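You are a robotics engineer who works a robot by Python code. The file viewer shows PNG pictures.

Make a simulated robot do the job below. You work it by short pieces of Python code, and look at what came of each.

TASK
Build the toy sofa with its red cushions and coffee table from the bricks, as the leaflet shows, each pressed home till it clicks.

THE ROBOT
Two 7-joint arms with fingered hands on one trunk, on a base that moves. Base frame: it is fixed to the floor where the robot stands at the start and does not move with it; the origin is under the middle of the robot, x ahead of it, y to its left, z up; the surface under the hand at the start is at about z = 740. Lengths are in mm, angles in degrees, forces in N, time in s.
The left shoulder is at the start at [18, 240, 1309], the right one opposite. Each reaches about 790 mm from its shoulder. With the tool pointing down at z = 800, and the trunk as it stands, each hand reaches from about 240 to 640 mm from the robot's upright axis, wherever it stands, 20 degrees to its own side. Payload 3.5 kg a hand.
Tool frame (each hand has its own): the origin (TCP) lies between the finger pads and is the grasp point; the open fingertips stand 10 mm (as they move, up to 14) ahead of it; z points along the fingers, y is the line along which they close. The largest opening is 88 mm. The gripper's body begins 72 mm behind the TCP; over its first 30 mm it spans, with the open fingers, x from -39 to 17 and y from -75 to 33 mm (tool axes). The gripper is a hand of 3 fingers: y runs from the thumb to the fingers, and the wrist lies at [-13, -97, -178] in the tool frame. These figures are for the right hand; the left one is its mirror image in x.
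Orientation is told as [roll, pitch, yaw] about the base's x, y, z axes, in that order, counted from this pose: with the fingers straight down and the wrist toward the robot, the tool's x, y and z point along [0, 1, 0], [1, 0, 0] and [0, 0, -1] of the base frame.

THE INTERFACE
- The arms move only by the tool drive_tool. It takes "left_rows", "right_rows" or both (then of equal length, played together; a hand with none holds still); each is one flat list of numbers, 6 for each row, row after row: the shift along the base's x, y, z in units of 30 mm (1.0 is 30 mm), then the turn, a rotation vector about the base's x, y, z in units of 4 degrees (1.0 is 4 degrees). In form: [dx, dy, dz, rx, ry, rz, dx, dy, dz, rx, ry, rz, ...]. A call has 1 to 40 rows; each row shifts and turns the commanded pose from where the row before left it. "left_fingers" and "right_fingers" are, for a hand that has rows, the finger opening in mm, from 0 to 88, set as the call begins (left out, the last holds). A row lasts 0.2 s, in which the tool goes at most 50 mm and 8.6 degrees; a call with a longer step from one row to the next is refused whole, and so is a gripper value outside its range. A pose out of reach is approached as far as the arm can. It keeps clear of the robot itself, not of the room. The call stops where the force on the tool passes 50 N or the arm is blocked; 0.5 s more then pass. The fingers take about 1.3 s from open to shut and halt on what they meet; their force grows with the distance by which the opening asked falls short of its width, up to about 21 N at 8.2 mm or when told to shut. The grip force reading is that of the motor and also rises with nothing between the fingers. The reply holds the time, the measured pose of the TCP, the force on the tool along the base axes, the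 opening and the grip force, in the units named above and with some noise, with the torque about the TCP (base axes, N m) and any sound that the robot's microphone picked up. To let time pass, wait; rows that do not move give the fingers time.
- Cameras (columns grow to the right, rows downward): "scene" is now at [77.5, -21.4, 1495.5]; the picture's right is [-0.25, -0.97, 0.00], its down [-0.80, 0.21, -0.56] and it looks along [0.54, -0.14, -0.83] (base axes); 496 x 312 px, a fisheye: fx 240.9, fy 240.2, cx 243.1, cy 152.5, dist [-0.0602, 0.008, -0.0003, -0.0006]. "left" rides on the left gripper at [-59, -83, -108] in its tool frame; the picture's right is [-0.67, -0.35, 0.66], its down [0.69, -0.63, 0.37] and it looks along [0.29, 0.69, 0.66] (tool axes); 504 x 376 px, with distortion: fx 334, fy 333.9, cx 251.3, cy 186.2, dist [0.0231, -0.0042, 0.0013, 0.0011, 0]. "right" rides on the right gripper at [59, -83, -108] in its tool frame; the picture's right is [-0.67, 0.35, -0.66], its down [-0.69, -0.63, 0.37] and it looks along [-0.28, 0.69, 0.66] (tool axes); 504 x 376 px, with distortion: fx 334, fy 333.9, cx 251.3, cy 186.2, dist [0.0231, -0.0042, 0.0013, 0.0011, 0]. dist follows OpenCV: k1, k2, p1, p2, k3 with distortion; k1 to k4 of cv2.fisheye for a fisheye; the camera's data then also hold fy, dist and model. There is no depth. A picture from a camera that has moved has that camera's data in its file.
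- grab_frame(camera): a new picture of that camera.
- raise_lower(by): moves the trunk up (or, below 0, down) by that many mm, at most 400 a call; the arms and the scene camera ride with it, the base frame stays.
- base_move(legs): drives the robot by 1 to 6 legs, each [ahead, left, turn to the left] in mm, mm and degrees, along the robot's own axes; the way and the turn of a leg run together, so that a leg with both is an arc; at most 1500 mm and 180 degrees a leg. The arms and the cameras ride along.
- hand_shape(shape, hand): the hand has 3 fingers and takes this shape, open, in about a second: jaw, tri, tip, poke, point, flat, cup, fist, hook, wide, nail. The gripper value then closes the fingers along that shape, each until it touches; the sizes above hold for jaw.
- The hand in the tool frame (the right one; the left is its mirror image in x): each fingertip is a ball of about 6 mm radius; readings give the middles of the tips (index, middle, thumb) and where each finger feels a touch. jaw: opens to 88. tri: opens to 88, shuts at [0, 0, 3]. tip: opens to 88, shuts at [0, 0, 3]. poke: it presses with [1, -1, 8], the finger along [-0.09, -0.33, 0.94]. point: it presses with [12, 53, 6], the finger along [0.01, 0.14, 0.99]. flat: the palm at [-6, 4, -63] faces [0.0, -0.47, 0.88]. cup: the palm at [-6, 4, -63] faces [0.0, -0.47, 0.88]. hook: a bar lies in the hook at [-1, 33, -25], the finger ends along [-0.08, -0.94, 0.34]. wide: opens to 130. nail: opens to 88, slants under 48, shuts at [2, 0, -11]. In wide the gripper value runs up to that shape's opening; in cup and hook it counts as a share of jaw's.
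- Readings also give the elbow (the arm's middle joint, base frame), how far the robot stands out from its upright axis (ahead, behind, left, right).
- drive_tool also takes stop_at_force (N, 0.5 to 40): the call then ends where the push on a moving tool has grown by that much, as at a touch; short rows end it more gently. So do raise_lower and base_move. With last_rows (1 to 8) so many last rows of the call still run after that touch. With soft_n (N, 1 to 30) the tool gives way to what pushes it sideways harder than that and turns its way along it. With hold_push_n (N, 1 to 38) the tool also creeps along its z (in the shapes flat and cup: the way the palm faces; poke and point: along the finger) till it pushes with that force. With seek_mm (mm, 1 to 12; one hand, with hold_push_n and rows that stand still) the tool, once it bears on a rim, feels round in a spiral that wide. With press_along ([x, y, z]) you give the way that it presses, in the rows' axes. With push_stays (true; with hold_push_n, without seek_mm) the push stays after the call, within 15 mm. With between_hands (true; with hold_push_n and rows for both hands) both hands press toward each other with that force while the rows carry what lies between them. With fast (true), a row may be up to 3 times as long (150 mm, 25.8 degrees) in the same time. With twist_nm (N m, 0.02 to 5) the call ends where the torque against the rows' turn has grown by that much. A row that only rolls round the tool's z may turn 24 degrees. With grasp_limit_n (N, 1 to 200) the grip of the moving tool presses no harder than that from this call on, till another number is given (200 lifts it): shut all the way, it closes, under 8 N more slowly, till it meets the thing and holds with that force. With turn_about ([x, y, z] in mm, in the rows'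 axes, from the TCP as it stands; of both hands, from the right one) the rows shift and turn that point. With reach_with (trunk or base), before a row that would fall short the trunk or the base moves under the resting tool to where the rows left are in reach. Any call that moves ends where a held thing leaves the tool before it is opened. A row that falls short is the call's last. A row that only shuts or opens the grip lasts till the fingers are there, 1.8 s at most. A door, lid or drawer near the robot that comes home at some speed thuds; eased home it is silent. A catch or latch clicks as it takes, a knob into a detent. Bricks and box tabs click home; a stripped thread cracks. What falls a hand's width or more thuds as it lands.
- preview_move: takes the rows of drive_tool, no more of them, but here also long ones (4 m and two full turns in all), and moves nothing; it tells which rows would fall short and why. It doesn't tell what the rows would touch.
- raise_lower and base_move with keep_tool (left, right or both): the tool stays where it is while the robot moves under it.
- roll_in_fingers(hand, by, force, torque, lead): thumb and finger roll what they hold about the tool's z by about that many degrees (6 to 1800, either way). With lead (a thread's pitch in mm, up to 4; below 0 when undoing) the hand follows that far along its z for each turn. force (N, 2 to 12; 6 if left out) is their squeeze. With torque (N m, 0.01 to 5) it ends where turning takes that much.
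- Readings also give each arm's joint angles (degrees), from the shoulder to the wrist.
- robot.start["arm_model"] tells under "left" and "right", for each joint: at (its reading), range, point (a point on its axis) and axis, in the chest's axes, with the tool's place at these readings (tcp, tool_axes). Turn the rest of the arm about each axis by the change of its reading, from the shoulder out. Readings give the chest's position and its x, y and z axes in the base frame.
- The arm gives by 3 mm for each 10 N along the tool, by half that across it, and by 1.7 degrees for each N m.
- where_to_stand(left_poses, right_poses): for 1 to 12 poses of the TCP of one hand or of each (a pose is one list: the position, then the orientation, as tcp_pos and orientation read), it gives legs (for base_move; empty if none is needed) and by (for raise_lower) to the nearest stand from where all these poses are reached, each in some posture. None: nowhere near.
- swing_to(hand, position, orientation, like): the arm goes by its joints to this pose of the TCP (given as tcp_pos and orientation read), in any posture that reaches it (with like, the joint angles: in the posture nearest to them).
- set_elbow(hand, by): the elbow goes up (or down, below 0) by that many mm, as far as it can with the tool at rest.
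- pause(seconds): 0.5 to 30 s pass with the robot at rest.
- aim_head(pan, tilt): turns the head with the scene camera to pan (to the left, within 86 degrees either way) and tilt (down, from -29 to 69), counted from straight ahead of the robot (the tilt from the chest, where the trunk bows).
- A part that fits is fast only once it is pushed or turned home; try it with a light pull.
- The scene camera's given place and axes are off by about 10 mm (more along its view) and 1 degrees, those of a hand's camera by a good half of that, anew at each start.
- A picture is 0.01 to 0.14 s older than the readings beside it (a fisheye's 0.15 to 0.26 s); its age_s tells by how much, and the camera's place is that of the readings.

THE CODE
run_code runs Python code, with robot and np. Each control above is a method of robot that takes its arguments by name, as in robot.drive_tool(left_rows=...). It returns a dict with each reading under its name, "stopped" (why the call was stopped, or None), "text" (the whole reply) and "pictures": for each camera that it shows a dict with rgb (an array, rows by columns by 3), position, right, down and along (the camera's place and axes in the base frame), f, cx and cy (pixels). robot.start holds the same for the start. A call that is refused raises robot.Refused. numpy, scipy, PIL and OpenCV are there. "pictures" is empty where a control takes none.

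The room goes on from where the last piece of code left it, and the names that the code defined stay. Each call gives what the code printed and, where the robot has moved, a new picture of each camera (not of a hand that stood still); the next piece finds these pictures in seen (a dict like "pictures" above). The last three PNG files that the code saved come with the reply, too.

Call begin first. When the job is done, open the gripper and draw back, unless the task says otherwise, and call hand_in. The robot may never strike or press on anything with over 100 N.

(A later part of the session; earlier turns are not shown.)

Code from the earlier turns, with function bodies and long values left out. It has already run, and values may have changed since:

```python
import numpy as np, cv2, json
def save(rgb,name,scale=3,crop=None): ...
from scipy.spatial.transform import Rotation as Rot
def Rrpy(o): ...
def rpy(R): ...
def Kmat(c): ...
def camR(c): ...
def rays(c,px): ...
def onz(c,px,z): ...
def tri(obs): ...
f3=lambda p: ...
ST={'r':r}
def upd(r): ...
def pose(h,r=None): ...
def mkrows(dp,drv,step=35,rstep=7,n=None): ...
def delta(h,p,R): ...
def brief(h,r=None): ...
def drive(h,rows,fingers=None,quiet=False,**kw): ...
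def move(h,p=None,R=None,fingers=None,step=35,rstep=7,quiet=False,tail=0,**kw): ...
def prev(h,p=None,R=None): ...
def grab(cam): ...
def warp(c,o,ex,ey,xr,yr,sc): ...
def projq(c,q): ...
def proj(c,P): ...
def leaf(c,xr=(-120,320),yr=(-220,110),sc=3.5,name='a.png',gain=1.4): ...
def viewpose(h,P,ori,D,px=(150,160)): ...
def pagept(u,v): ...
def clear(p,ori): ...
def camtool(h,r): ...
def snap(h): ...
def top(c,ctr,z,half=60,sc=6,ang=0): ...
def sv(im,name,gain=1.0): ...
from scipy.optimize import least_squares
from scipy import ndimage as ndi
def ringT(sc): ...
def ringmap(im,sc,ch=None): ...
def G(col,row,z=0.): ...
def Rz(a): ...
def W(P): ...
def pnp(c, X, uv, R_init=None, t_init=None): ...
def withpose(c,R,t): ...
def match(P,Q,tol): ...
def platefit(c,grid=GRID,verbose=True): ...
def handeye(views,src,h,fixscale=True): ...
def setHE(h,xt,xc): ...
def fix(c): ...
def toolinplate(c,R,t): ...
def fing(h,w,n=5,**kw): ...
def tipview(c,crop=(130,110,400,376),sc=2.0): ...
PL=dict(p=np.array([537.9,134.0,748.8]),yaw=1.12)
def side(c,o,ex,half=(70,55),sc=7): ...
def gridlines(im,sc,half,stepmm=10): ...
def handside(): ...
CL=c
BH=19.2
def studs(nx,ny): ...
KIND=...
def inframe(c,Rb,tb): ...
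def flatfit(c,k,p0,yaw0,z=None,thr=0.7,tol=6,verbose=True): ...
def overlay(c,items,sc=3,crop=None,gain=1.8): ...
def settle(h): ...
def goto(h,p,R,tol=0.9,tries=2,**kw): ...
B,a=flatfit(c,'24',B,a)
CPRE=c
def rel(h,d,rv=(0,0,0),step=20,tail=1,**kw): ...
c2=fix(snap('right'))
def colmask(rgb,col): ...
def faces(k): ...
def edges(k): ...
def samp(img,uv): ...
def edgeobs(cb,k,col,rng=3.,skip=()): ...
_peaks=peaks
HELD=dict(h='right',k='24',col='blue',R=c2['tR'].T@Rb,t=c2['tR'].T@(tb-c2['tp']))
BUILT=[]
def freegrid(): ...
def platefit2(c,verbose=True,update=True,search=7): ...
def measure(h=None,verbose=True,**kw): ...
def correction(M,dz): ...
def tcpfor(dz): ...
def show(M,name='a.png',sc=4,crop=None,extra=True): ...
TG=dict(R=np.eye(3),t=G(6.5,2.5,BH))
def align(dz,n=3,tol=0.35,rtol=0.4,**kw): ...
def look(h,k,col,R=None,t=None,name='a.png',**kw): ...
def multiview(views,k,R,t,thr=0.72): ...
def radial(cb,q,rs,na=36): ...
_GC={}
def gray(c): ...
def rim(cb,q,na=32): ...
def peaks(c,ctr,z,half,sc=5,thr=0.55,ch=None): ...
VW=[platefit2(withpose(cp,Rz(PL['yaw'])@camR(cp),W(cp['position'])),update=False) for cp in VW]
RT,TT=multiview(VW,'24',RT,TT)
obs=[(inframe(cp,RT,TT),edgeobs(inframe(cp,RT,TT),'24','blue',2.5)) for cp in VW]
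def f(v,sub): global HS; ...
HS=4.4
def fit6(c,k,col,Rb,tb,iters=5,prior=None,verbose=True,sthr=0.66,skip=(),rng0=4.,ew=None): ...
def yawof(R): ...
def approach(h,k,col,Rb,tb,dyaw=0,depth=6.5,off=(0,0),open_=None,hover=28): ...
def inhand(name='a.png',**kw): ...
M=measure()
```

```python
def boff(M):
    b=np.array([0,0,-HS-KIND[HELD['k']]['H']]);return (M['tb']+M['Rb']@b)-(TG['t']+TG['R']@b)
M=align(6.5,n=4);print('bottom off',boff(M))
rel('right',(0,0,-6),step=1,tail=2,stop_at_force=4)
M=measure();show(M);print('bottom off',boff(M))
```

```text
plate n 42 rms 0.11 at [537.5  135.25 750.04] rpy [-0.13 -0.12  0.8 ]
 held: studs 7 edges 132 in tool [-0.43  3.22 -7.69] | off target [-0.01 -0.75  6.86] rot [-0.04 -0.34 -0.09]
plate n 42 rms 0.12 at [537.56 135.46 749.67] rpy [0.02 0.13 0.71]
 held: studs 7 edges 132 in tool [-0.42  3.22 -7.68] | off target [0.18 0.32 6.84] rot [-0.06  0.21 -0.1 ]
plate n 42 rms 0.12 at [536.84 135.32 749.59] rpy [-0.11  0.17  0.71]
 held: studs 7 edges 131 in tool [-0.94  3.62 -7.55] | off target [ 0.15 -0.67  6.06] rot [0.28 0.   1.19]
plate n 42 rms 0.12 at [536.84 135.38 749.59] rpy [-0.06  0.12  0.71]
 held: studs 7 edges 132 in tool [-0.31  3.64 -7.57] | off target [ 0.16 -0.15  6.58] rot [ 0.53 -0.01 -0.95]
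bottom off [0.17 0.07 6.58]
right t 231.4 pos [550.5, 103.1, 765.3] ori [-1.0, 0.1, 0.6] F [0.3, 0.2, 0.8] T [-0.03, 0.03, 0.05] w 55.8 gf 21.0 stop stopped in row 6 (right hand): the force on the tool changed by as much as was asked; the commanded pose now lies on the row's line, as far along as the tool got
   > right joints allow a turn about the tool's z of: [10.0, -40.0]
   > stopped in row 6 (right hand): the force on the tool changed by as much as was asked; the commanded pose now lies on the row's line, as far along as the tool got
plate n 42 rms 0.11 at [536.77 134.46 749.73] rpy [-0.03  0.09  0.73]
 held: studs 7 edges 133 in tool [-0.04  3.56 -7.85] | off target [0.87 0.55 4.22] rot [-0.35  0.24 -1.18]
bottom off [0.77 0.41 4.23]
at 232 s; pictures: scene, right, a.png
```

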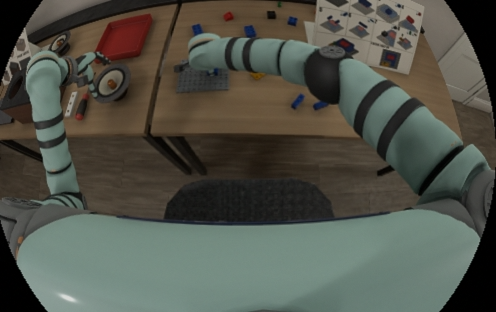

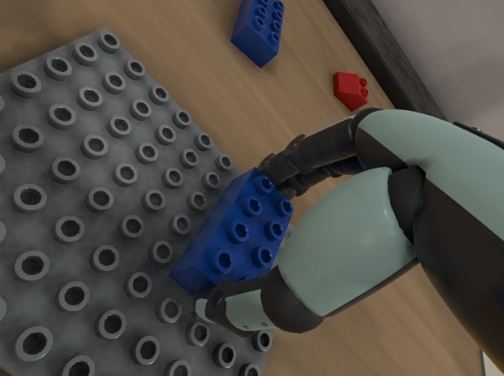

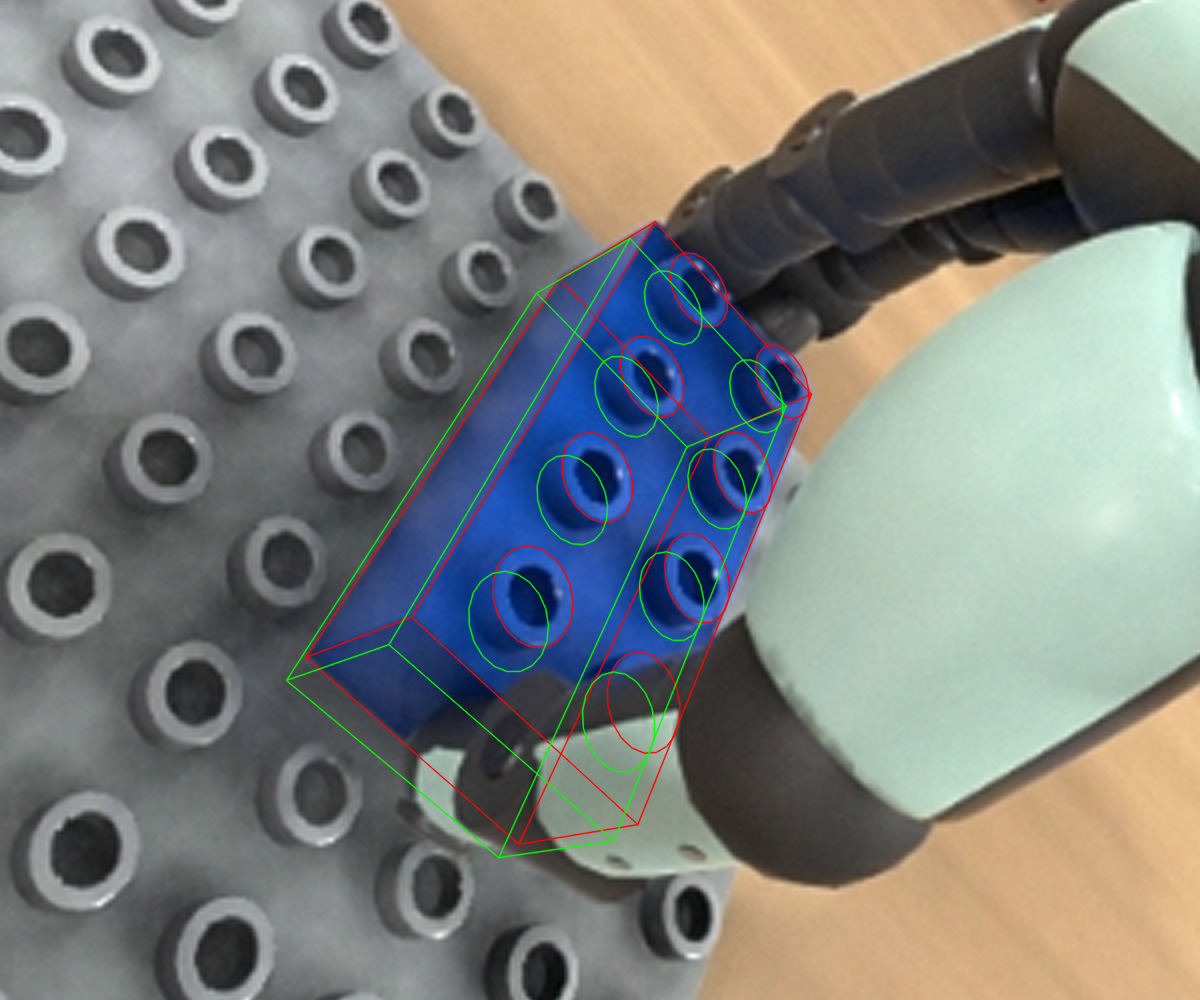

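```python
for i in range(3):
    dp,drv=correction(M,4.2)
    if np.linalg.norm(dp[:2])<0.45 and abs(drv[2])<0.5: break
    dp[2]=0
    drive('right',mkrows(dp,drv)+[0]*6,quiet=True);M=measure();print('bottom off',boff(M),ST['r']['right_mean force'])
r=drive('right',[0]*6*10,hold_push_n=22,seek_mm=2)
M=measure();show(M);print('bottom off',boff(M))
```

```text
plate n 42 rms 0.10 at [537.2  134.46 749.77] rpy [-0.12  0.04  0.72]
 held: studs 7 edges 132 in tool [-0.1   3.54 -7.73] | off target [-0.56 -0.31  4.2 ] rot [ 0.82  0.13 -0.13]
bottom off [-0.62  0.02  4.2 ] [-0.01, 0.22, 0.11]
plate n 42 rms 0.12 at [538.57 133.95 748.64] rpy [-0.14  0.12  0.74]
 held: studs 7 edges 131 in tool [-0.23  3.68 -7.59] | off target [-0.08 -0.21  3.52] rot [ 0.27 -0.25 -0.08]
bottom off [ 0.02 -0.1   3.53] [-0.04, -0.07, 0.04]
right t 250.8 pos [549.8, 105.0, 763.6] ori [-1.4, -0.2, 1.5] F [0.06, -0.39, 4.68] T [-0.02, 0.03, 0.01] w 55.7 gf 20.8 stop None
   > right joints allow a turn about the tool's z of: [10.0, -40.0]
   > the right tool went since the first touch: [-0.7, 1.2, -0.6]
plate n 42 rms 0.12 at [537.17 136.87 750.32] rpy [0.12 0.18 0.74]
 held: studs 7 edges 131 in tool [-0.18  3.75 -8.89] | off target [-0.14  0.1   3.1 ] rot [-0.61 -0.09 -0.05]
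bottom off [-0.1  -0.16  3.1 ]
at 251 s; pictures: scene, a.png
```

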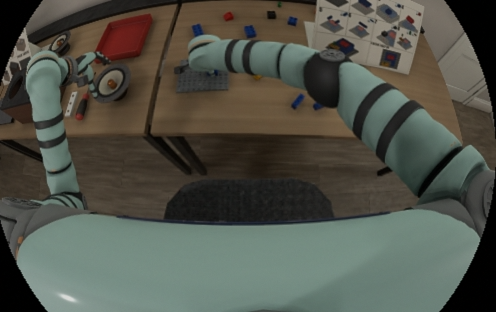

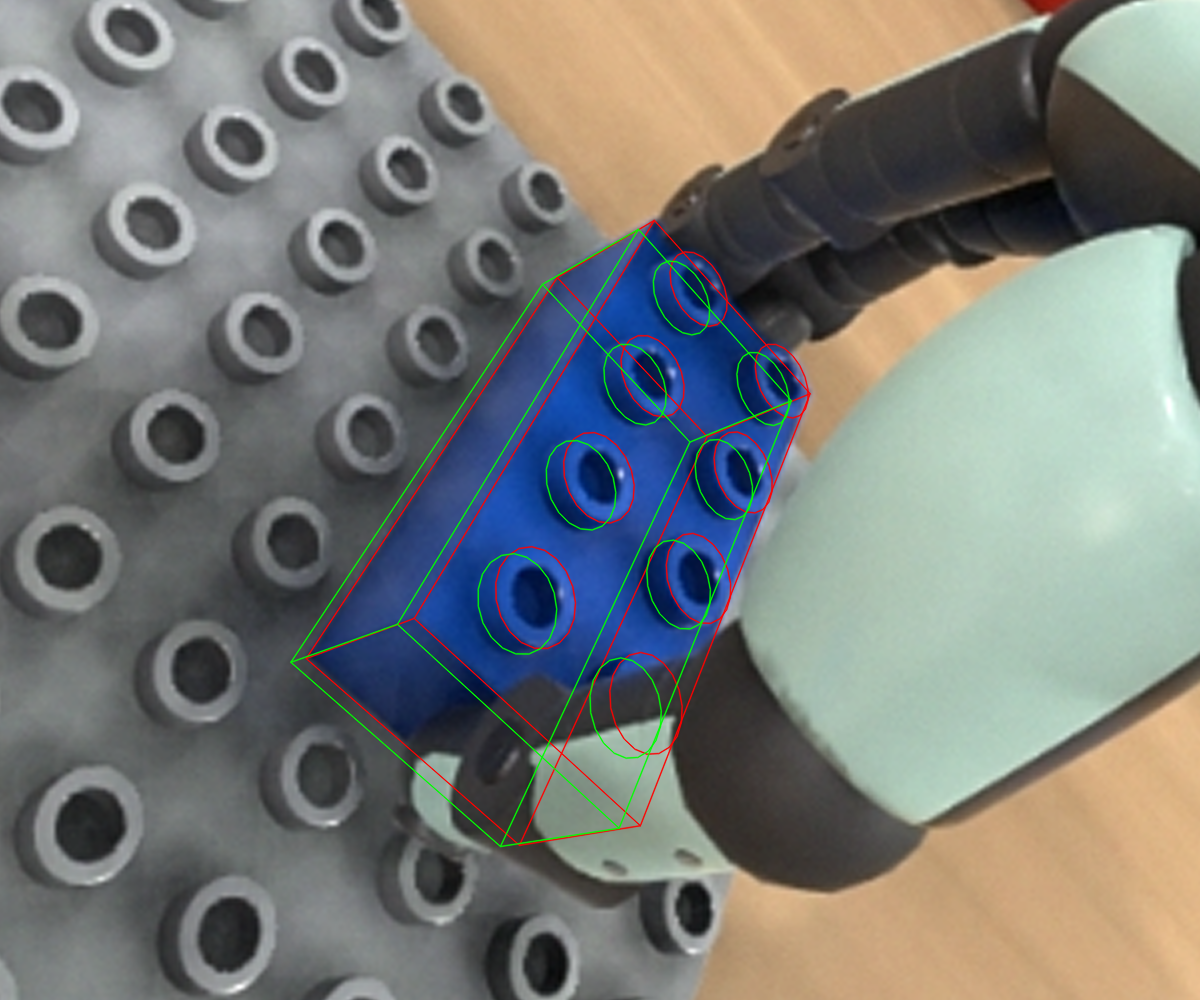

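```python
r=drive('right',[0]*6*12,hold_push_n=24)
M=measure();show(M);print('bottom off',boff(M))
```

```text
right t 253.9 pos [550.6, 105.5, 760.2] ori [-1.4, -0.4, 1.7] F [-0.1, 0.81, 21.24] T [0.01, 0.09, -0.01] w 58.1 gf 21.2 stop None
   > right joints allow a turn about the tool's z of: [10.0, -40.0]
plate n 40 rms 0.11 at [537.37 136.85 750.14] rpy [0.02 0.1  0.94]
 held: studs 7 edges 126 in tool [-0.25  3.35 -9.36] | off target [-0.03  0.37  0.29] rot [-1.26  0.02  0.  ]
bottom off [-0.04 -0.15  0.29]
at 254 s; pictures: scene, right, a.png
```

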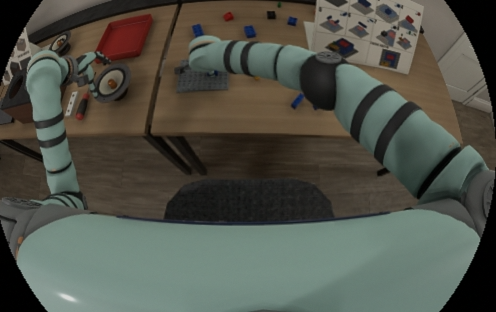

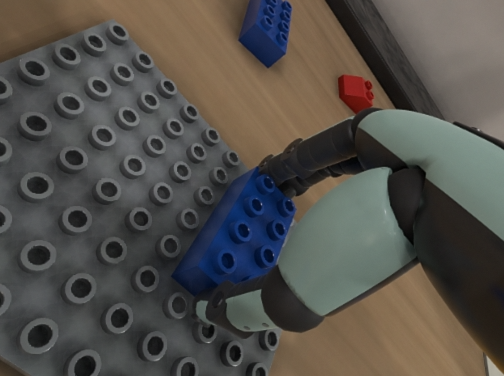

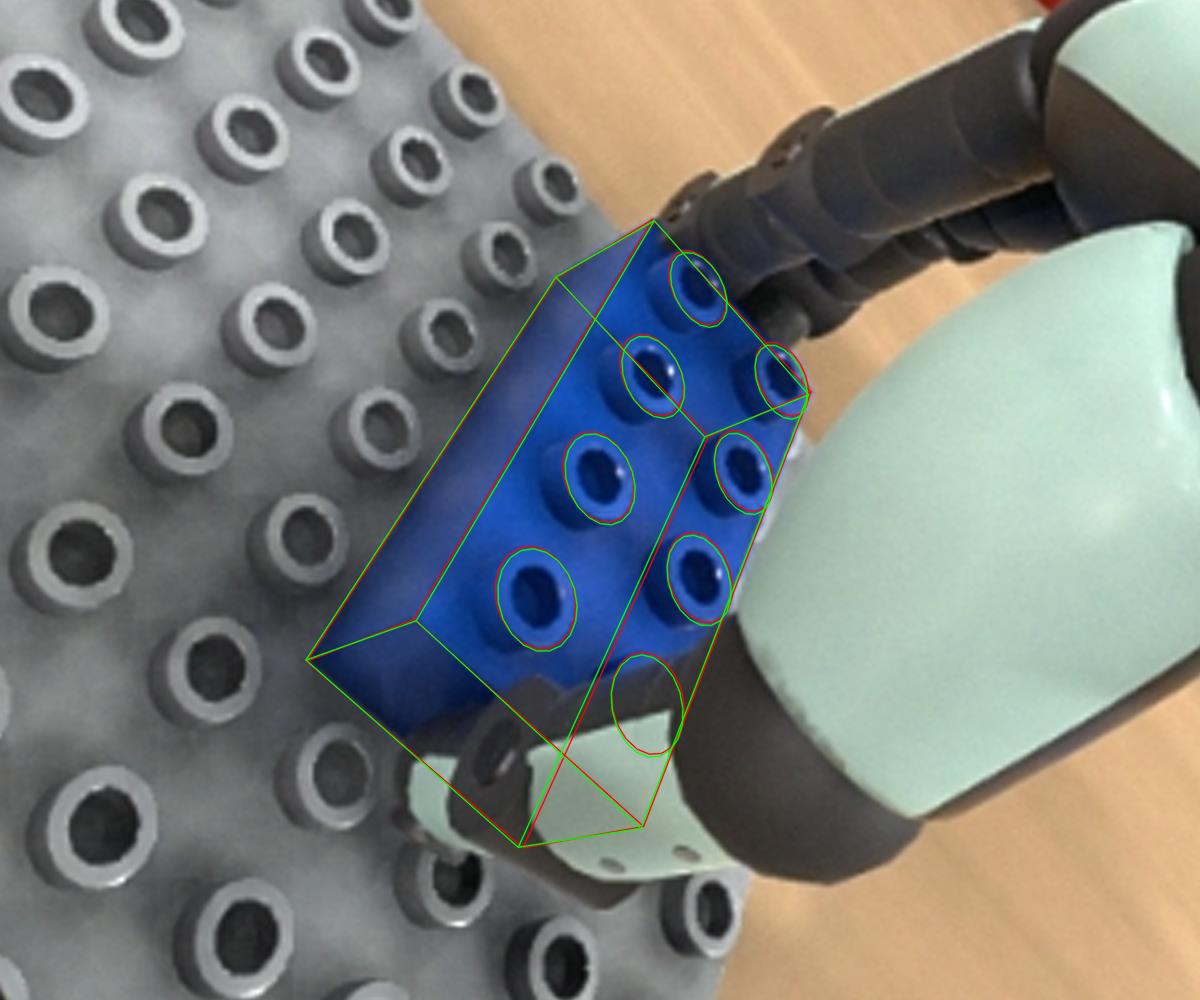

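```python
print([k for k in r.keys()]);print(r['text'])
r=drive('right',mkrows((0,0,0),(1.3,0,0),n=4)+[0]*6*6,hold_push_n=26,turn_about=[0,0,-14])
print([k for k in r.keys() if not k.startswith(('left','right'))])
M=measure();show(M);print('bottom off',boff(M))
```

```text
['stopped', 'text', 't', 'left_tcp_pos', 'left_orientation', 'left_force', 'left_mean force', 'left_torque', 'left_grip_width', 'left_gripper_force', 'left_shape', 'left_fingertips', 'left_joint angles', 'left_elbow', 'right_tcp_pos', 'right_orientation', 'right_force', 'right_mean force', 'right_torque', 'right_grip_width', 'right_gripper_force', 'right_shape', 'right_fingertips', 'right_touch', 'right_joint angles', 'right_elbow', "right joints allow a turn about the tool's z of", 'trunk travel left (down, up)', 'robot x, y, heading', 'stands out', 'chest position', 'chest axes', 'head pan, tilt', 'pictures']
t: 253.9
left_tcp_pos: [420.0, 363.5, 937.9]
left_orientation: [-0.2, 0.0, 0.1]
left_force: [-0.5, -0.3, -0.5]
left_mean force: [-0.16, 0.06, -0.04]
left_torque: [0.0, -0.01, 0.01]
left_grip_width: 86.1
left_gripper_force: 0.1
left_shape: tri
left_fingertips: [[-6.5, 49.8, 2.5], [8.8, 50.1, 2.9], [0.3, -50.6, 0.6]]
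left_joint angles: [11.5, 30.3, 17.7, 126.2, 74.7, -121.4, 49.3]
left_elbow: [106.4, 397.9, 932.0]
right_tcp_pos: [550.6, 105.5, 760.2]
right_orientation: [-1.4, -0.4, 1.7]
right_force: [0.6, 1.4, 24.1]
right_mean force: [-0.1, 0.81, 21.24]
right_torque: [0.01, 0.09, -0.01]
right_grip_width: 58.1
right_gripper_force: 21.2
right_shape: tri
right_fingertips: [[8.1, 40.2, 4.6], [-6.9, 38.9, 3.5], [-0.4, -32.8, 1.3]]
right_touch: [[8.4, 37.4, -2.5], [-6.9, 35.1, 3.2], [-1.0, -29.7, 4.1]]
right_joint angles: [72.2, -5.6, -83.0, 38.2, 49.7, -64.6, 96.3]
right_elbow: [304.9, -123.5, 1054.9]
right joints allow a turn about the tool's z of: [10.0, -40.0]
trunk travel left (down, up): [-263.0, 192.0]
robot x, y, heading: [1.8, 0.2, -0.2]
stands out: [612.0, 230.0, 464.0, 313.0]
chest position: [-1.1, 1.7, 1186.7]
chest axes: [[0.9952, -0.0001, -0.0979], [0.0, 1.0, -0.0013], [0.0979, 0.0013, 0.9952]]
head pan, tilt: [0.0, 68.7]
right t 256.6 pos [550.7, 105.4, 760.2] ori [-0.3, -0.3, 1.7] F [0.05, 1.05, 26.12] T [-0.06, 0.21, -0.06] w 58.1 gf 21.3 stop None
   > right joints allow a turn about the tool's z of: [10.0, -40.0]
['stopped', 'text', 't', 'trunk travel left (down, up)', 'robot x, y, heading', 'stands out', 'chest position', 'chest axes', 'head pan, tilt', 'pictures']
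plate n 40 rms 0.11 at [537.45 136.89 750.08] rpy [0.01 0.13 0.87]
 held: studs 6 edges 127 in tool [-0.05  3.25 -9.37] | off target [-0.08  0.36  0.34] rot [-1.1   0.08 -0.05]
bottom off [-0.11 -0.09  0.35]
at 257 s; pictures: scene, a.png
```

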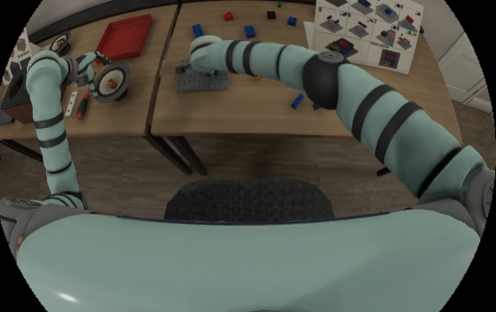

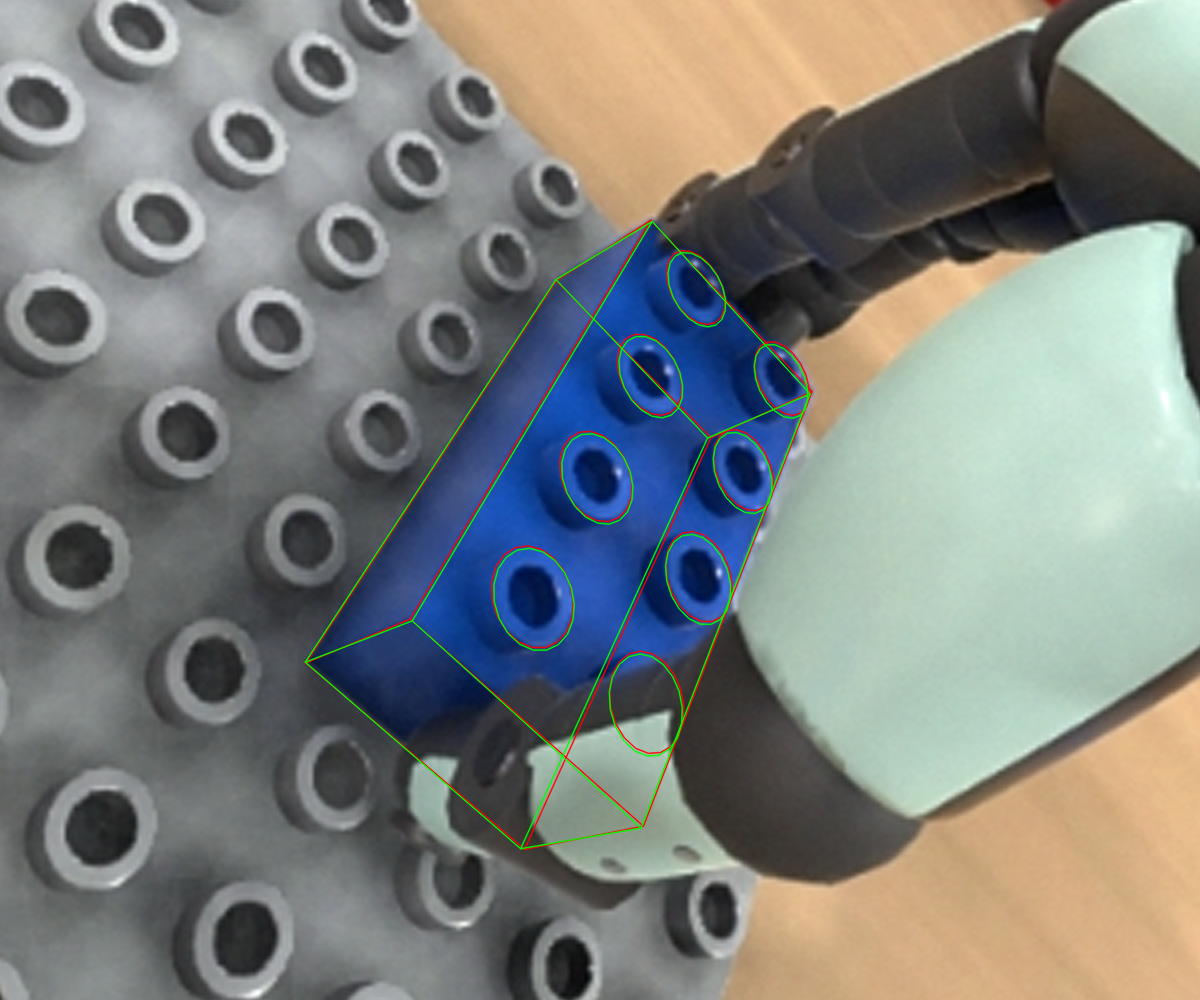

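```python
KNOWN=('t:','left_','right_','trunk','robot x','stands','chest','head','left joints allow','right joints allow')
def upd(r):
    ST['r']=r
    for l in r['text'].split('\n'):
        if l and not l.startswith(KNOWN): print('   >>',l[:260])
    return r
def brief(h,r=None):
    r=r or ST['r']
    print(h,'t',r['t'],'pos',r[h+'_tcp_pos'],'ori',r[h+'_orientation'],'F',r.get(h+'_mean force',r[h+'_force']),'T',r[h+'_torque'],'w',r[h+'_grip_width'],'gf',r[h+'_gripper_force'])
def unload(h):
    for i in range(3):
        F=settle(h)[h+'_mean force'][2]
        if F<2.5: break
        rel(h,(0,0,(F-1)*0.28),step=3,quiet=True)
    brief(h)
unload('right')
fing('right',80,5)
rel('right',(0,0,45),step=10)
M=look('right','24','blue',name=None)
r=upd(robot.hand_shape(shape='poke',hand='right'));print(r['right_fingertips'])
def pokeat(h,P,F=25,o=(0,0,1),n=10,hov=12,tipoff=None):
    """P: point of the surface (world) to press on with the index ball"""
    Rt=Rrpy(o);tip=np.array(ST['r'][h+'_fingertips'][0]) if tipoff is None else np.array(tipoff)
    p=np.array(P)+[0,0,6]-Rt@tip
    goto(h,p+[0,0,hov],o,tol=0.8)
    r=rel(h,(0,0,-hov-5),step=2,stop_at_force=3,tail=0)
    if not r['stopped']: print('NO TOUCH');return
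    print('touch at dz',pose(h)[0][2]-p[2],ST['r'].get(h+'_touch'))
    r=drive(h,[0]*6*n,hold_push_n=F,press_along=[0,0,-1]);print(r[h+'_fingertips'][0],r.get(h+'_touch'))
    return r
pokeat('right',W(TG['t']+[0,0,-HS]),F=25)
c=fix(snap('right'));save(np.clip(c['rgb']*1.8,0,255),'a.png',3)
```

```text
right t 260.5 pos [549.3, 104.1, 759.8] ori [-0.3, -0.2, 1.7] F [0.4, 0.2, 3.3] T [0.01, 0.06, 0.01] w 58.2 gf 21.2
right t 264.1 pos [549.9, 103.1, 804.9] ori [-0.4, -0.4, 1.6] F [-0.6, -0.2, -0.6] T [0.01, -0.01, 0.0] w 80.6 gf 0.1
plate n 37 rms 0.08 at [535.94 135.49 749.81] rpy [-0.03  0.15  0.64]
 brick: studs 8 edges 166 off target [0.04 0.3  0.18] rot [-0.76  0.03  0.01]
[[1.5, 5.0, 4.3], [-6.7, -1.8, -36.6], [11.7, 1.8, -30.0]]
   >> stopped in row 9 (right hand): the force on the tool changed by as much as was asked; the commanded pose now lies on the row's line, as far along as the tool got
right t 271.6 pos [548.6, 102.4, 775.1] ori [0.1, -0.2, 0.8] F [-0.2, -0.4, 0.6] T [-0.02, 0.03, -0.03] w 0.0 gf 0.1
touch at dz 0.1895992900448391 [[0.5, -0.7, 6.6], None, None]
   >> heard: click
right t 274.1 pos [549.7, 101.7, 774.2] ori [0.1, -0.7, 0.8] F [3.7, -1.09, 22.08] T [0.11, -0.07, 0.0] w 0.0 gf 0.1
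[1.8, -1.1, 2.3] [[4.2, 1.3, 8.3], None, None]
at 275 s; pictures: scene, right, a.png
```

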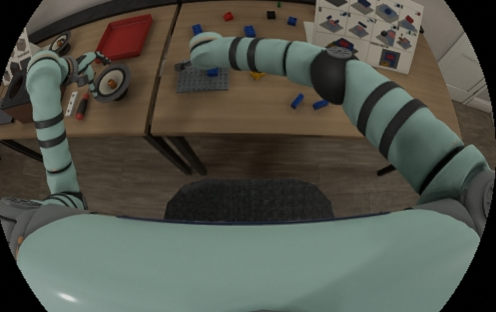

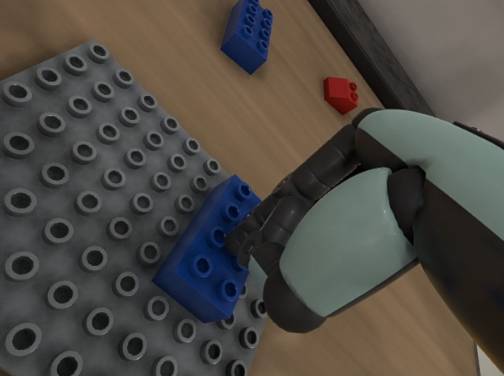

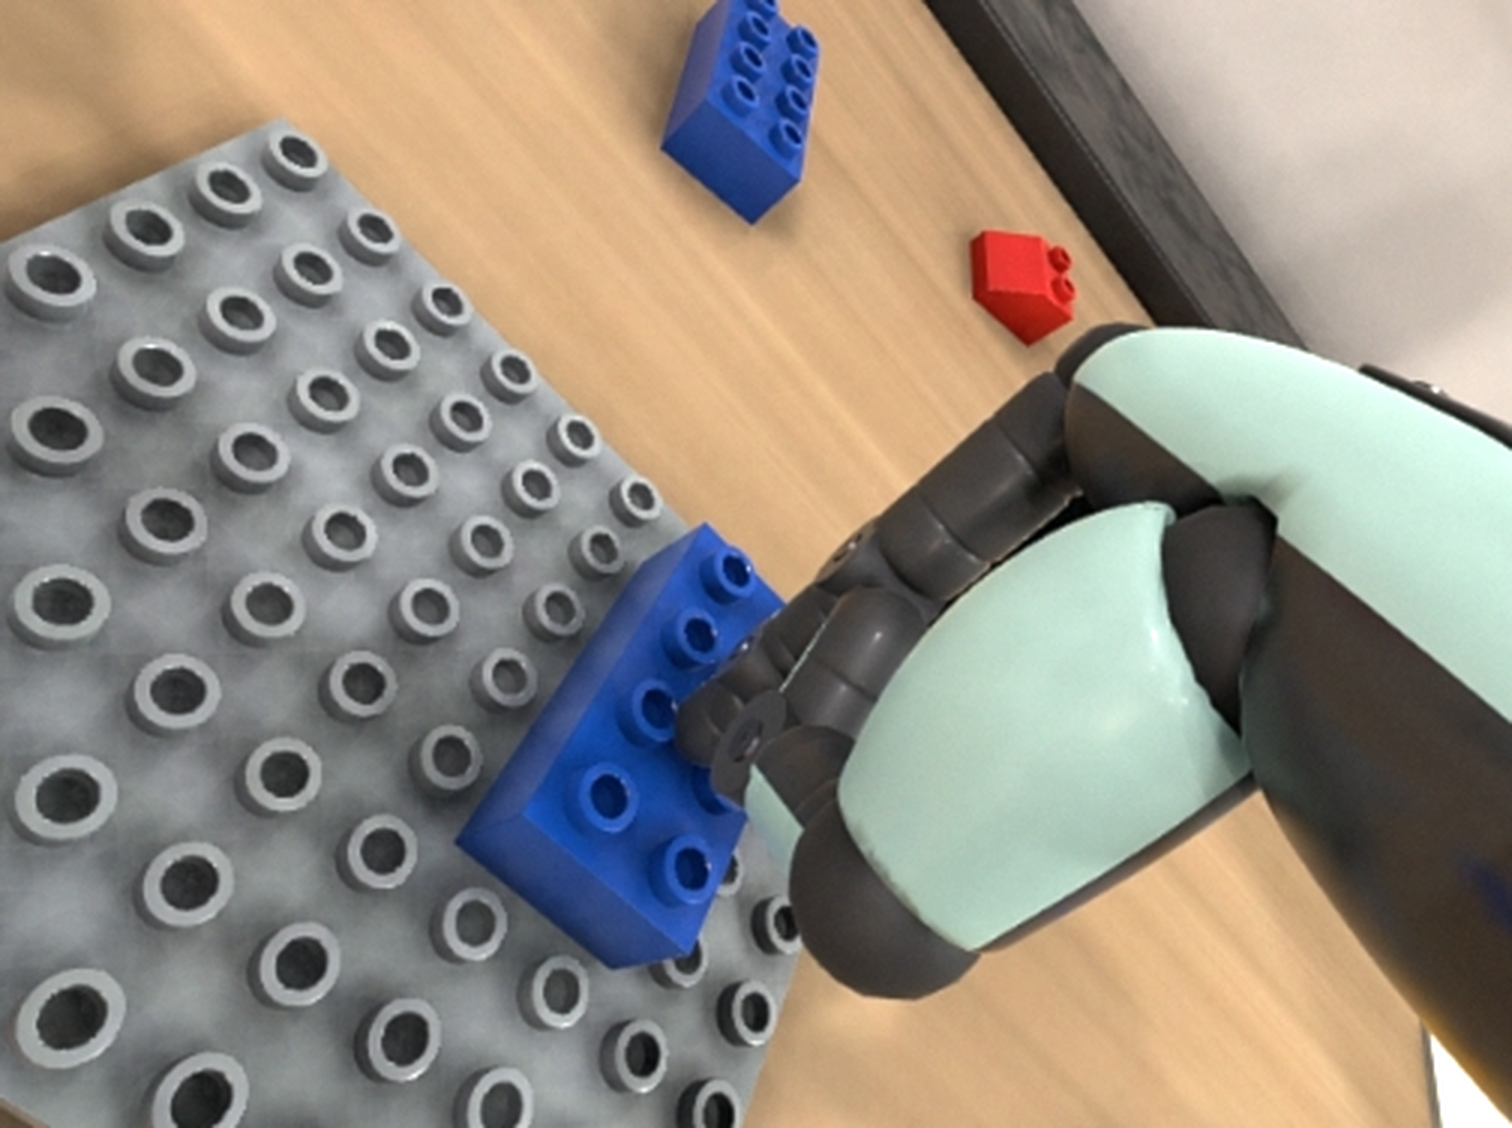

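```python
rel('right',(0,0,45),step=8)
upd(robot.hand_shape(shape='tri',hand='right'))
M=look('right','24','blue',name=None)
BUILT.append(('24','blue',TG['R'].copy(),TG['t'].copy()))
move('right',[450,-150,860],[0,0,30],quiet=True)
move('right',[385,-375,830],[0,0,85],tail=2)
c=fix(snap('right'));B,a=flatfit(c,'24',(383,-370),95)
sv(overlay(c,[('24',Rz(a),B,(255,0,0))],3),'a.png')
```

```text
right t 276.4 pos [549.1, 100.0, 807.9] ori [0.0, -0.2, 0.7] F [0.3, -0.2, -0.3] T [0.01, -0.03, 0.0] w 0.0 gf 0.0
plate n 40 rms 0.08 at [537.66 135.   749.46] rpy [-0.06  0.1   0.73]
 brick: studs 8 edges 176 off target [-0.07  0.03  0.09] rot [0.03 0.07 0.07]
right t 283.4 pos [383.8, -376.5, 834.5] ori [0.0, 0.0, 85.1] F [0.07, -0.32, -0.08] T [0.02, 0.0, 0.01] w 83.1 gf 0.1
24 n 8 at [ 386.   -365.69] yaw 96.45 scale 1.0044 rms 0.03
at 284 s; pictures: scene, right, a.png
```

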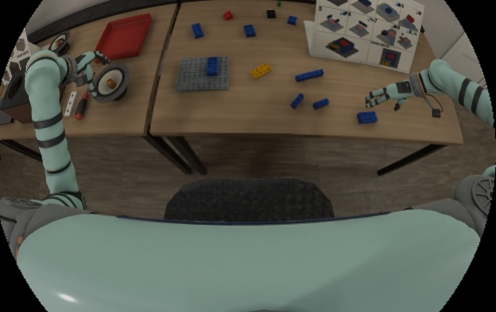

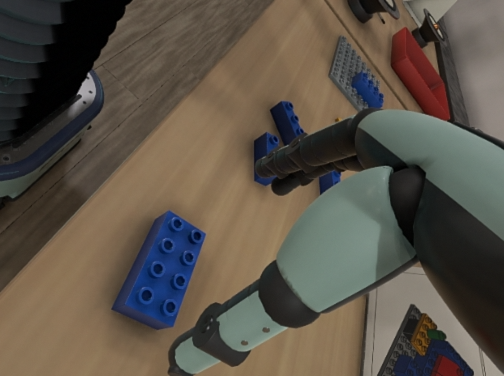

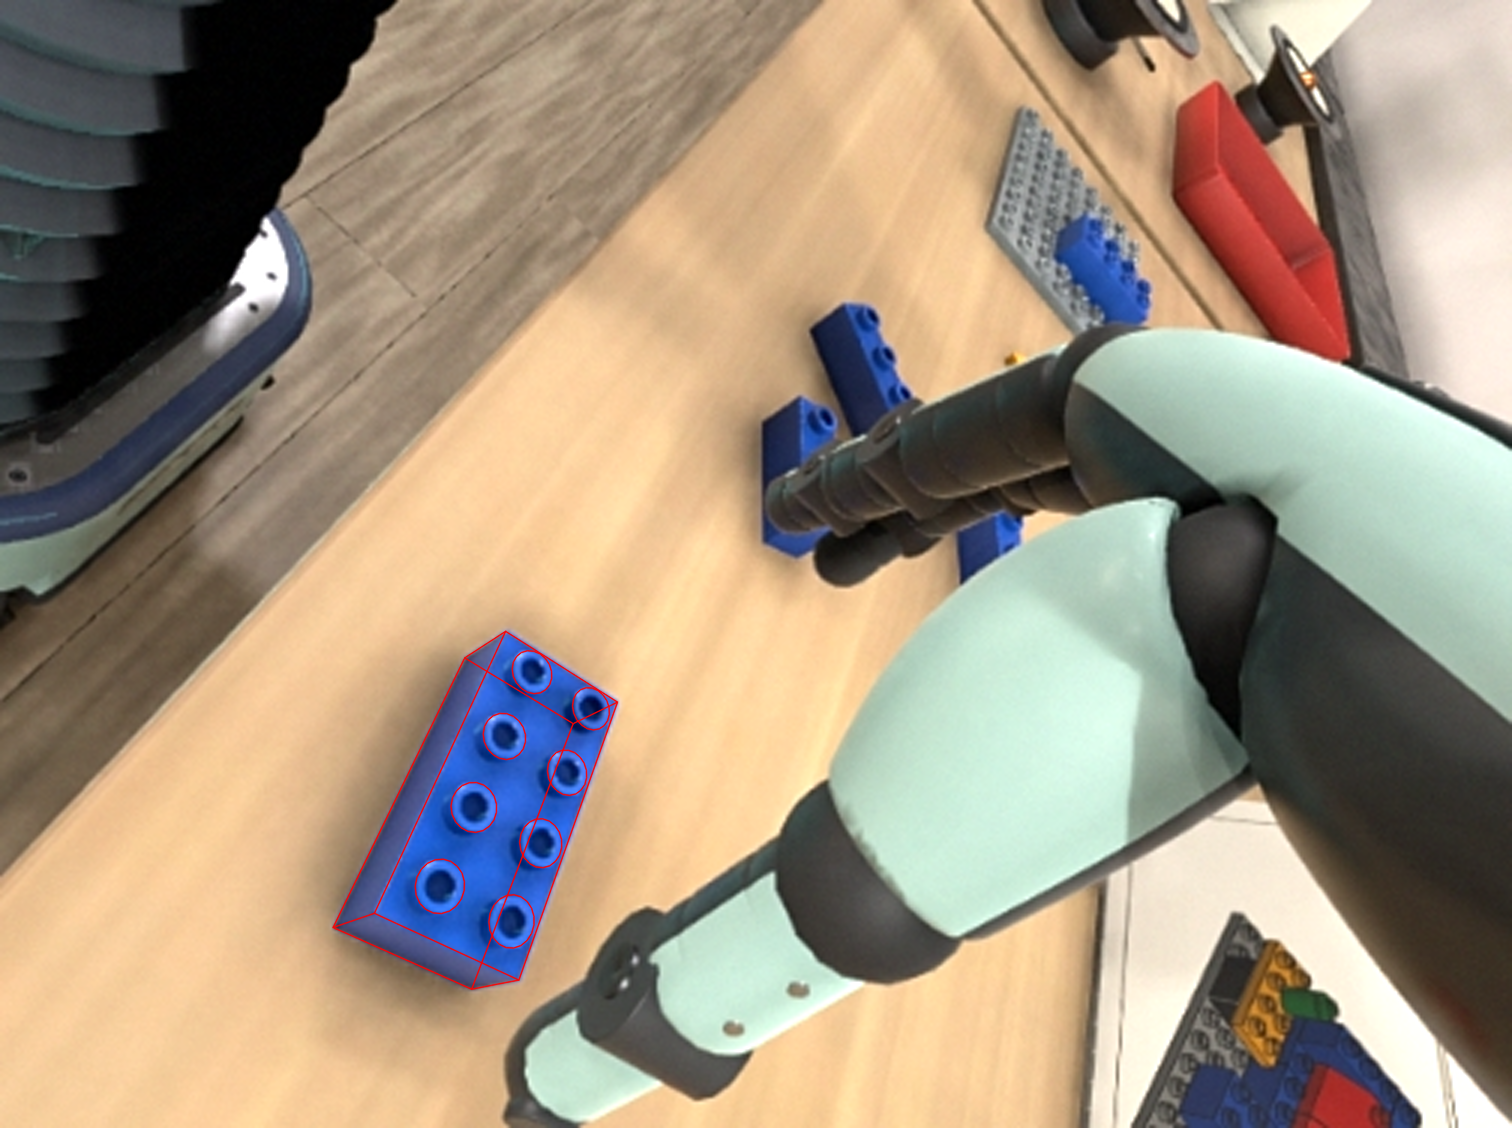

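```python
c,Rb,tb=approach('right','24','blue',Rz(a),B,open_=86)
fing('right',0,8);brief('right')
rel('right',(0,0,70),step=12)
inhand()
TG=dict(R=np.eye(3),t=G(4.5,2.5,BH))
move('right',[450,-150,850],[0,0,30],quiet=True)
p,R=tcpfor(45);goto('right',p,R);brief('right')
M=measure();show(M,'b.png')
```

```text
fit 24 studs 8 edge pts 171 at [ 386.16 -366.05  761.9 ] rpy [-0.21 -0.02 96.35]
fit 24 studs 8 edge pts 160 at [ 386.39 -366.49  761.61] rpy [-0.36 -0.07 96.24]
fit 24 studs 6 edge pts 144 at [ 386.15 -365.09  763.16] rpy [-0.46  0.31 96.25]
fit 24 studs 7 edge pts 141 at [ 385.05 -366.19  763.02] rpy [-0.63  0.13 96.23]
in tool [-0.86  0.02 -6.31]
right t 301.6 pos [384.2, -366.3, 756.8] ori [-0.1, 0.1, 96.1] F [-0.1, -0.05, 0.07] T [-0.03, -0.03, 0.0] w 55.7 gf 21.2
right t 303.2 pos [385.8, -365.6, 826.1] ori [-0.1, 0.1, 96.0] F [-0.7, 0.2, -0.3] T [0.03, 0.04, 0.01] w 55.6 gf 21.1
fit 24 studs 6 edge pts 131 at [ 387.04 -363.83  832.3 ] rpy [ 0.02 -0.   97.32]
in tool [-1.22  1.55 -6.4 ] tips [[6.8, 37.1, 3.1], [-6.6, 37.2, 3.4], [-1.5, -33.2, 2.6]] touch [[6.9, 34.2, 3.0], [-7.2, 33.4, 3.2], [-0.7, -29.6, 3.1]]
right t 311.5 pos [551.7, 134.9, 806.2] ori [-0.3, 0.0, -0.7] F [-0.2, -0.4, 0.6] T [0.01, -0.03, -0.03] w 53.6 gf 20.9
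plate n 37 rms 0.09 at [537.08 136.18 748.26] rpy [0.14 0.23 0.78]
 held: studs 7 edges 130 in tool [-1.22  1.45 -5.85] | off target [ 1.5  -0.77 43.06] rot [-1.17  0.12 -0.72]
at 312 s; pictures: scene, right, a.png, b.png
```

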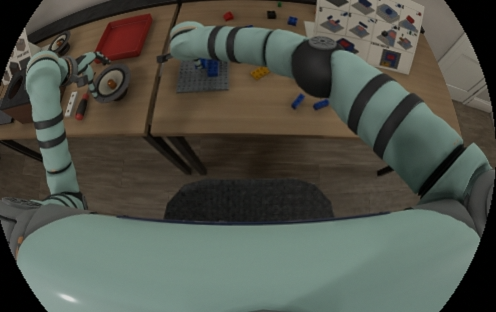

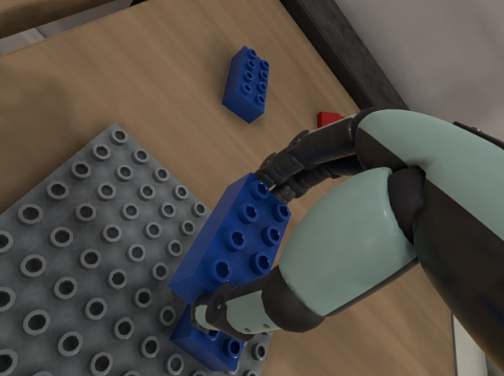

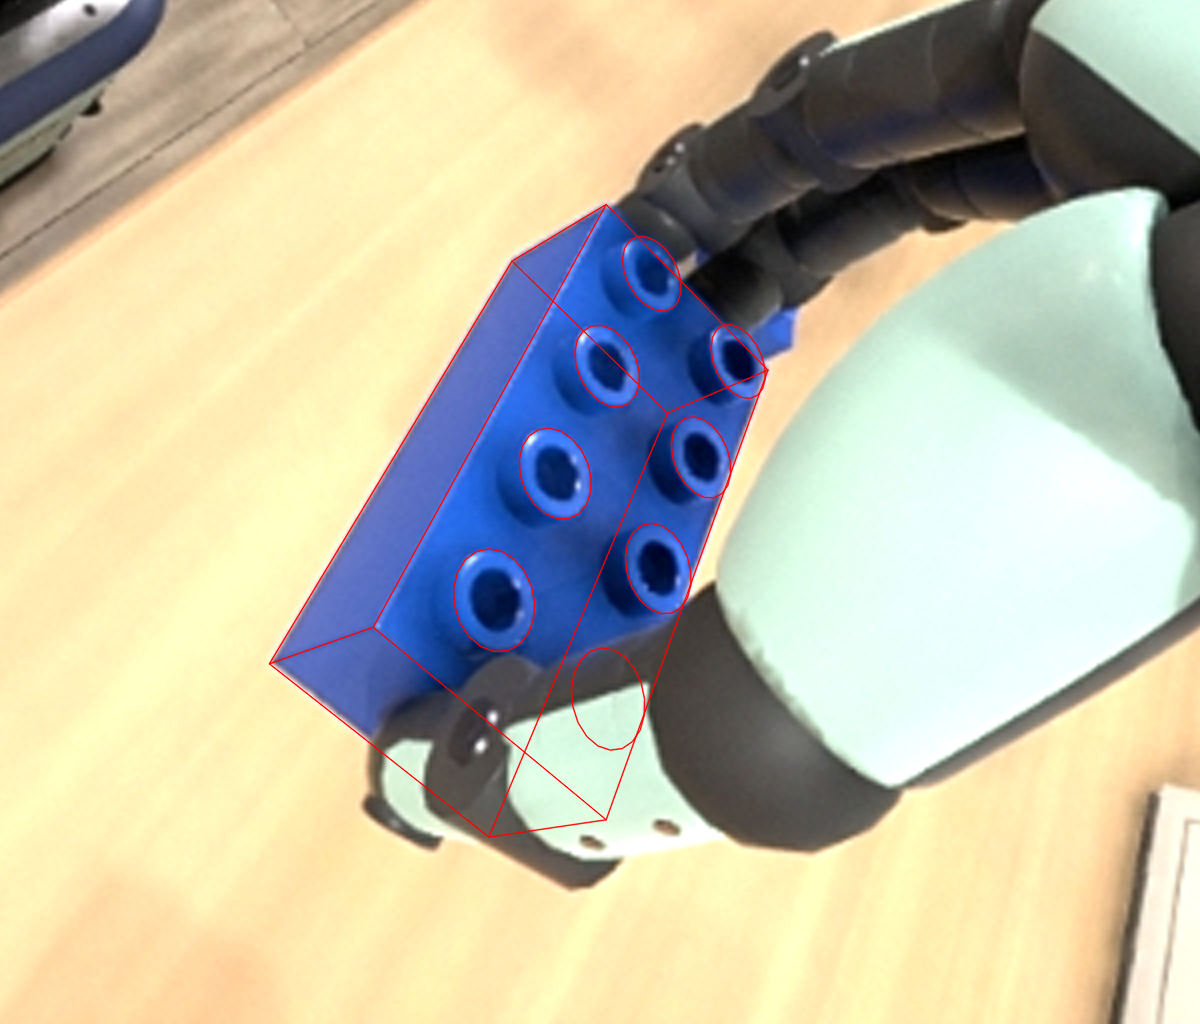

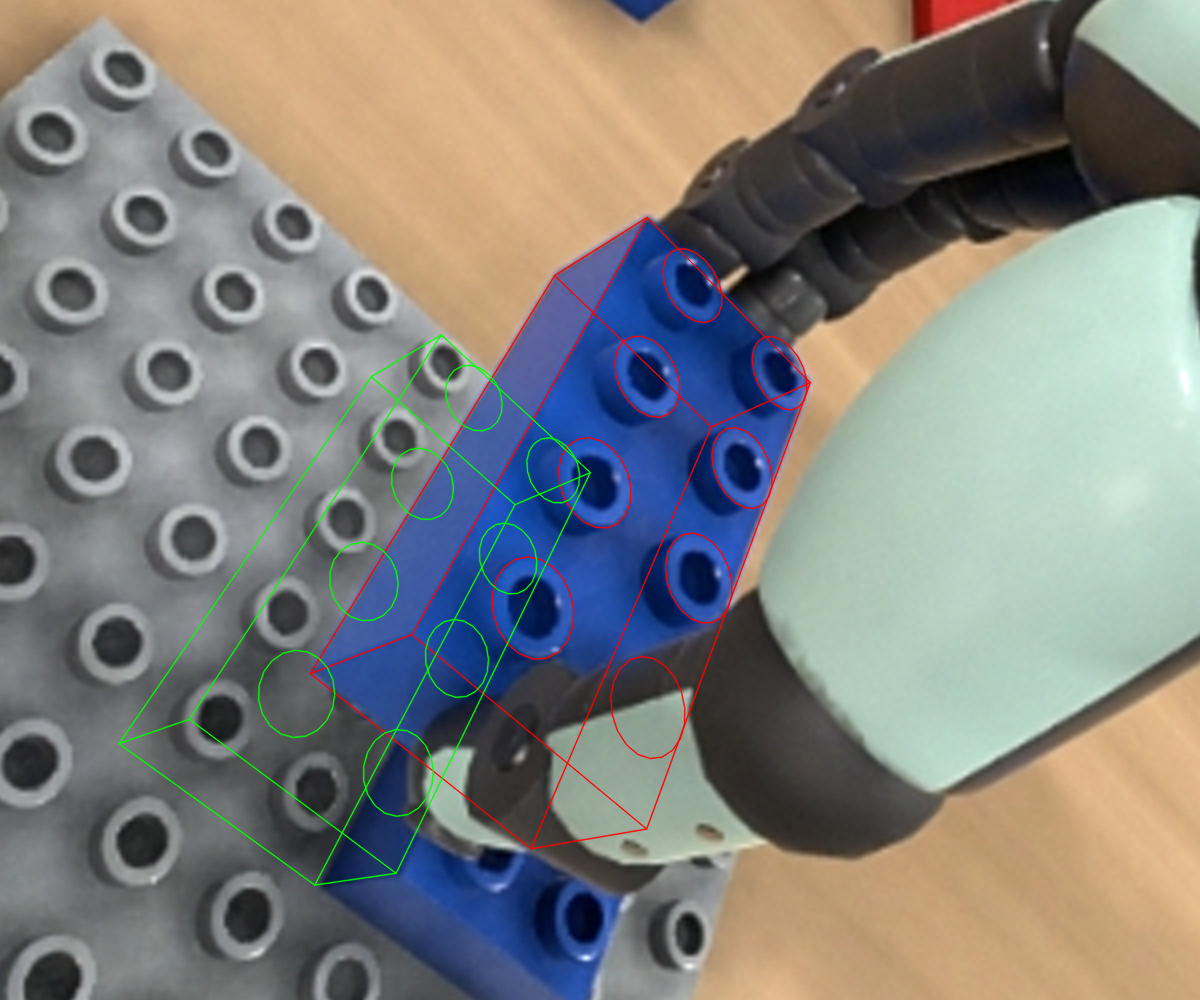

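```python
def correction(M,dz,side=(0,0)):
    dR=TG['R']@M['Rb'].T;pt=TG['t']+[side[0],side[1],dz]+dR@(M['pt']-M['tb'])
    return Rz(PL['yaw'])@(pt-M['pt']),Rz(PL['yaw'])@Rot.from_matrix(dR).as_rotvec(degrees=True)
def meas(**kw):
    M=measure(verbose=False,**kw);h=HELD['h']
    print('  n%d s%d e%d'%(len(M['cp']['X']),fit6.ns,len(fit6.eo)),'bottom',boff(M),'rot',Rot.from_matrix(M['Rb']@TG['R'].T).as_euler('xyz',degrees=True),'tool',HELD['t'],'F',ST['r'][h+'_mean force'],'plate',PL['p'][:2],'%.2f'%PL['yaw'])
    return M
def step_to(dz,side=(0,0),sf=5,gain=1.,**kw):
    h=HELD['h'];dp,drv=correction(ST['M'],dz,side)
    r=drive(h,mkrows(dp*gain,drv*gain,step=5)+[0]*6,quiet=True,stop_at_force=sf);return meas(**kw)
def seat(n=8,tol=0.4,ytol=0.7,dzt=4.0,**kw):
    h=HELD['h'];M=ST['M']
    for i in range(n):
        b=boff(M);e=Rot.from_matrix(M['Rb']@TG['R'].T).as_euler('xyz',degrees=True)
        if (np.hypot(*b[:2])<tol and abs(e[2])<ytol and b[2]<5.3 and abs(e[:2]).max()<1.5) or (b[2]<3.7 and np.hypot(*b[:2])<0.6 and abs(e[2])<1.2):
            drive(h,[0]*6*5,hold_push_n=5,quiet=True,press_along=[0,0,-1]);M=meas(**kw)
            if boff(M)[2]<3.65: return True
            dp,drv=correction(M,4.6);dp[2]+=0.3*ST['r'][h+'_mean force'][2];drive(h,mkrows(dp,drv)+[0]*6,quiet=True);M=meas(**kw);continue
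        dp,drv=correction(M,dzt+0.5);dp[2]+=0.3*max(0,ST['r'][h+'_mean force'][2]-0.5)
        drive(h,mkrows(dp*0.85,drv*0.85,step=5)+[0]*6,quiet=True);M=meas(**kw)
    return False
step_to(28,(0,3));step_to(7,(0,2.5))
ok=seat();print(ok);show(ST['M'])
```

```text
n35 s7 e121 bottom [ 0.17  3.75 27.75] rot [1.08 0.09 0.52] tool [-0.98  1.68 -5.8 ] F [-0.05, 0.2, 0.05] plate [536.3  135.32] 0.79
  n34 s7 e113 bottom [0.15 2.37 7.99] rot [ 0.61 -0.23  0.23] tool [-0.97  1.69 -5.77] F [-0.23, -0.18, -0.06] plate [536.1  135.58] 0.71
  n34 s7 e110 bottom [0.14 0.94 5.49] rot [ 0.07 -0.26 -0.23] tool [-1.    1.75 -5.71] F [0.16, -0.02, -0.06] plate [535.33 136.07] 0.70
  n34 s7 e119 bottom [ 0.09 -0.28  4.87] rot [-0.06  0.23  0.1 ] tool [-0.99  1.72 -5.74] F [-0.12, -0.51, -0.33] plate [536.89 134.48] 0.75
   >> right hand out of reach, approached as far as the arm can: row 1 (row 1: the arm would meet the robot's body; short by 0.0 mm and 0.0 degrees)
  n34 s7 e119 bottom [ 0.13 -0.27  4.88] rot [-0.03  0.2   0.1 ] tool [-0.99  1.73 -5.72] F [-0.1, -0.29, -0.05] plate [536.86 134.49] 0.74
  n34 s7 e120 bottom [ 0.   -0.11  3.72] rot [-0.44  0.29 -0.06] tool [-0.87  1.62 -5.9 ] F [-0.42, -0.16, -0.22] plate [536.46 135.35] 0.82
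   >> right hand out of reach, approached as far as the arm can: row 1 (row 1: the arm would meet the robot's body; short by 0.0 mm and 0.0 degrees)
  n34 s7 e118 bottom [-0.07 -0.06  3.67] rot [-0.32  0.48 -0.11] tool [-0.35  1.54 -6.05] F [0.36, 0.03, 0.73] plate [536.25 135.96] 0.22
  n33 s7 e119 bottom [-0.29 -0.33  4.31] rot [-0.29  0.28  0.25] tool [-0.29  1.52 -6.02] F [0.05, 0.26, -0.62] plate [535.43 137.42] -0.57
  n33 s7 e122 bottom [0.27 0.61 4.56] rot [-0.35  0.24  1.23] tool [-1.22  1.45 -6.13] F [0.19, -0.19, -0.28] plate [535.54 135.37] -0.24
  n33 s7 e120 bottom [-0.01 -0.13  5.03] rot [-0.37 -0.35  0.08] tool [-1.12  1.3  -6.  ] F [-0.03, -0.29, 0.0] plate [536.31 135.23] -0.33
  n32 s7 e117 bottom [-0.05 -0.09  3.4 ] rot [-1.08 -0.27 -0.05] tool [-1.26  1.4  -6.46] F [0.58, -1.83, 5.05] plate [535.53 134.96] -0.46
True
at 327 s; pictures: scene, right, a.png
```

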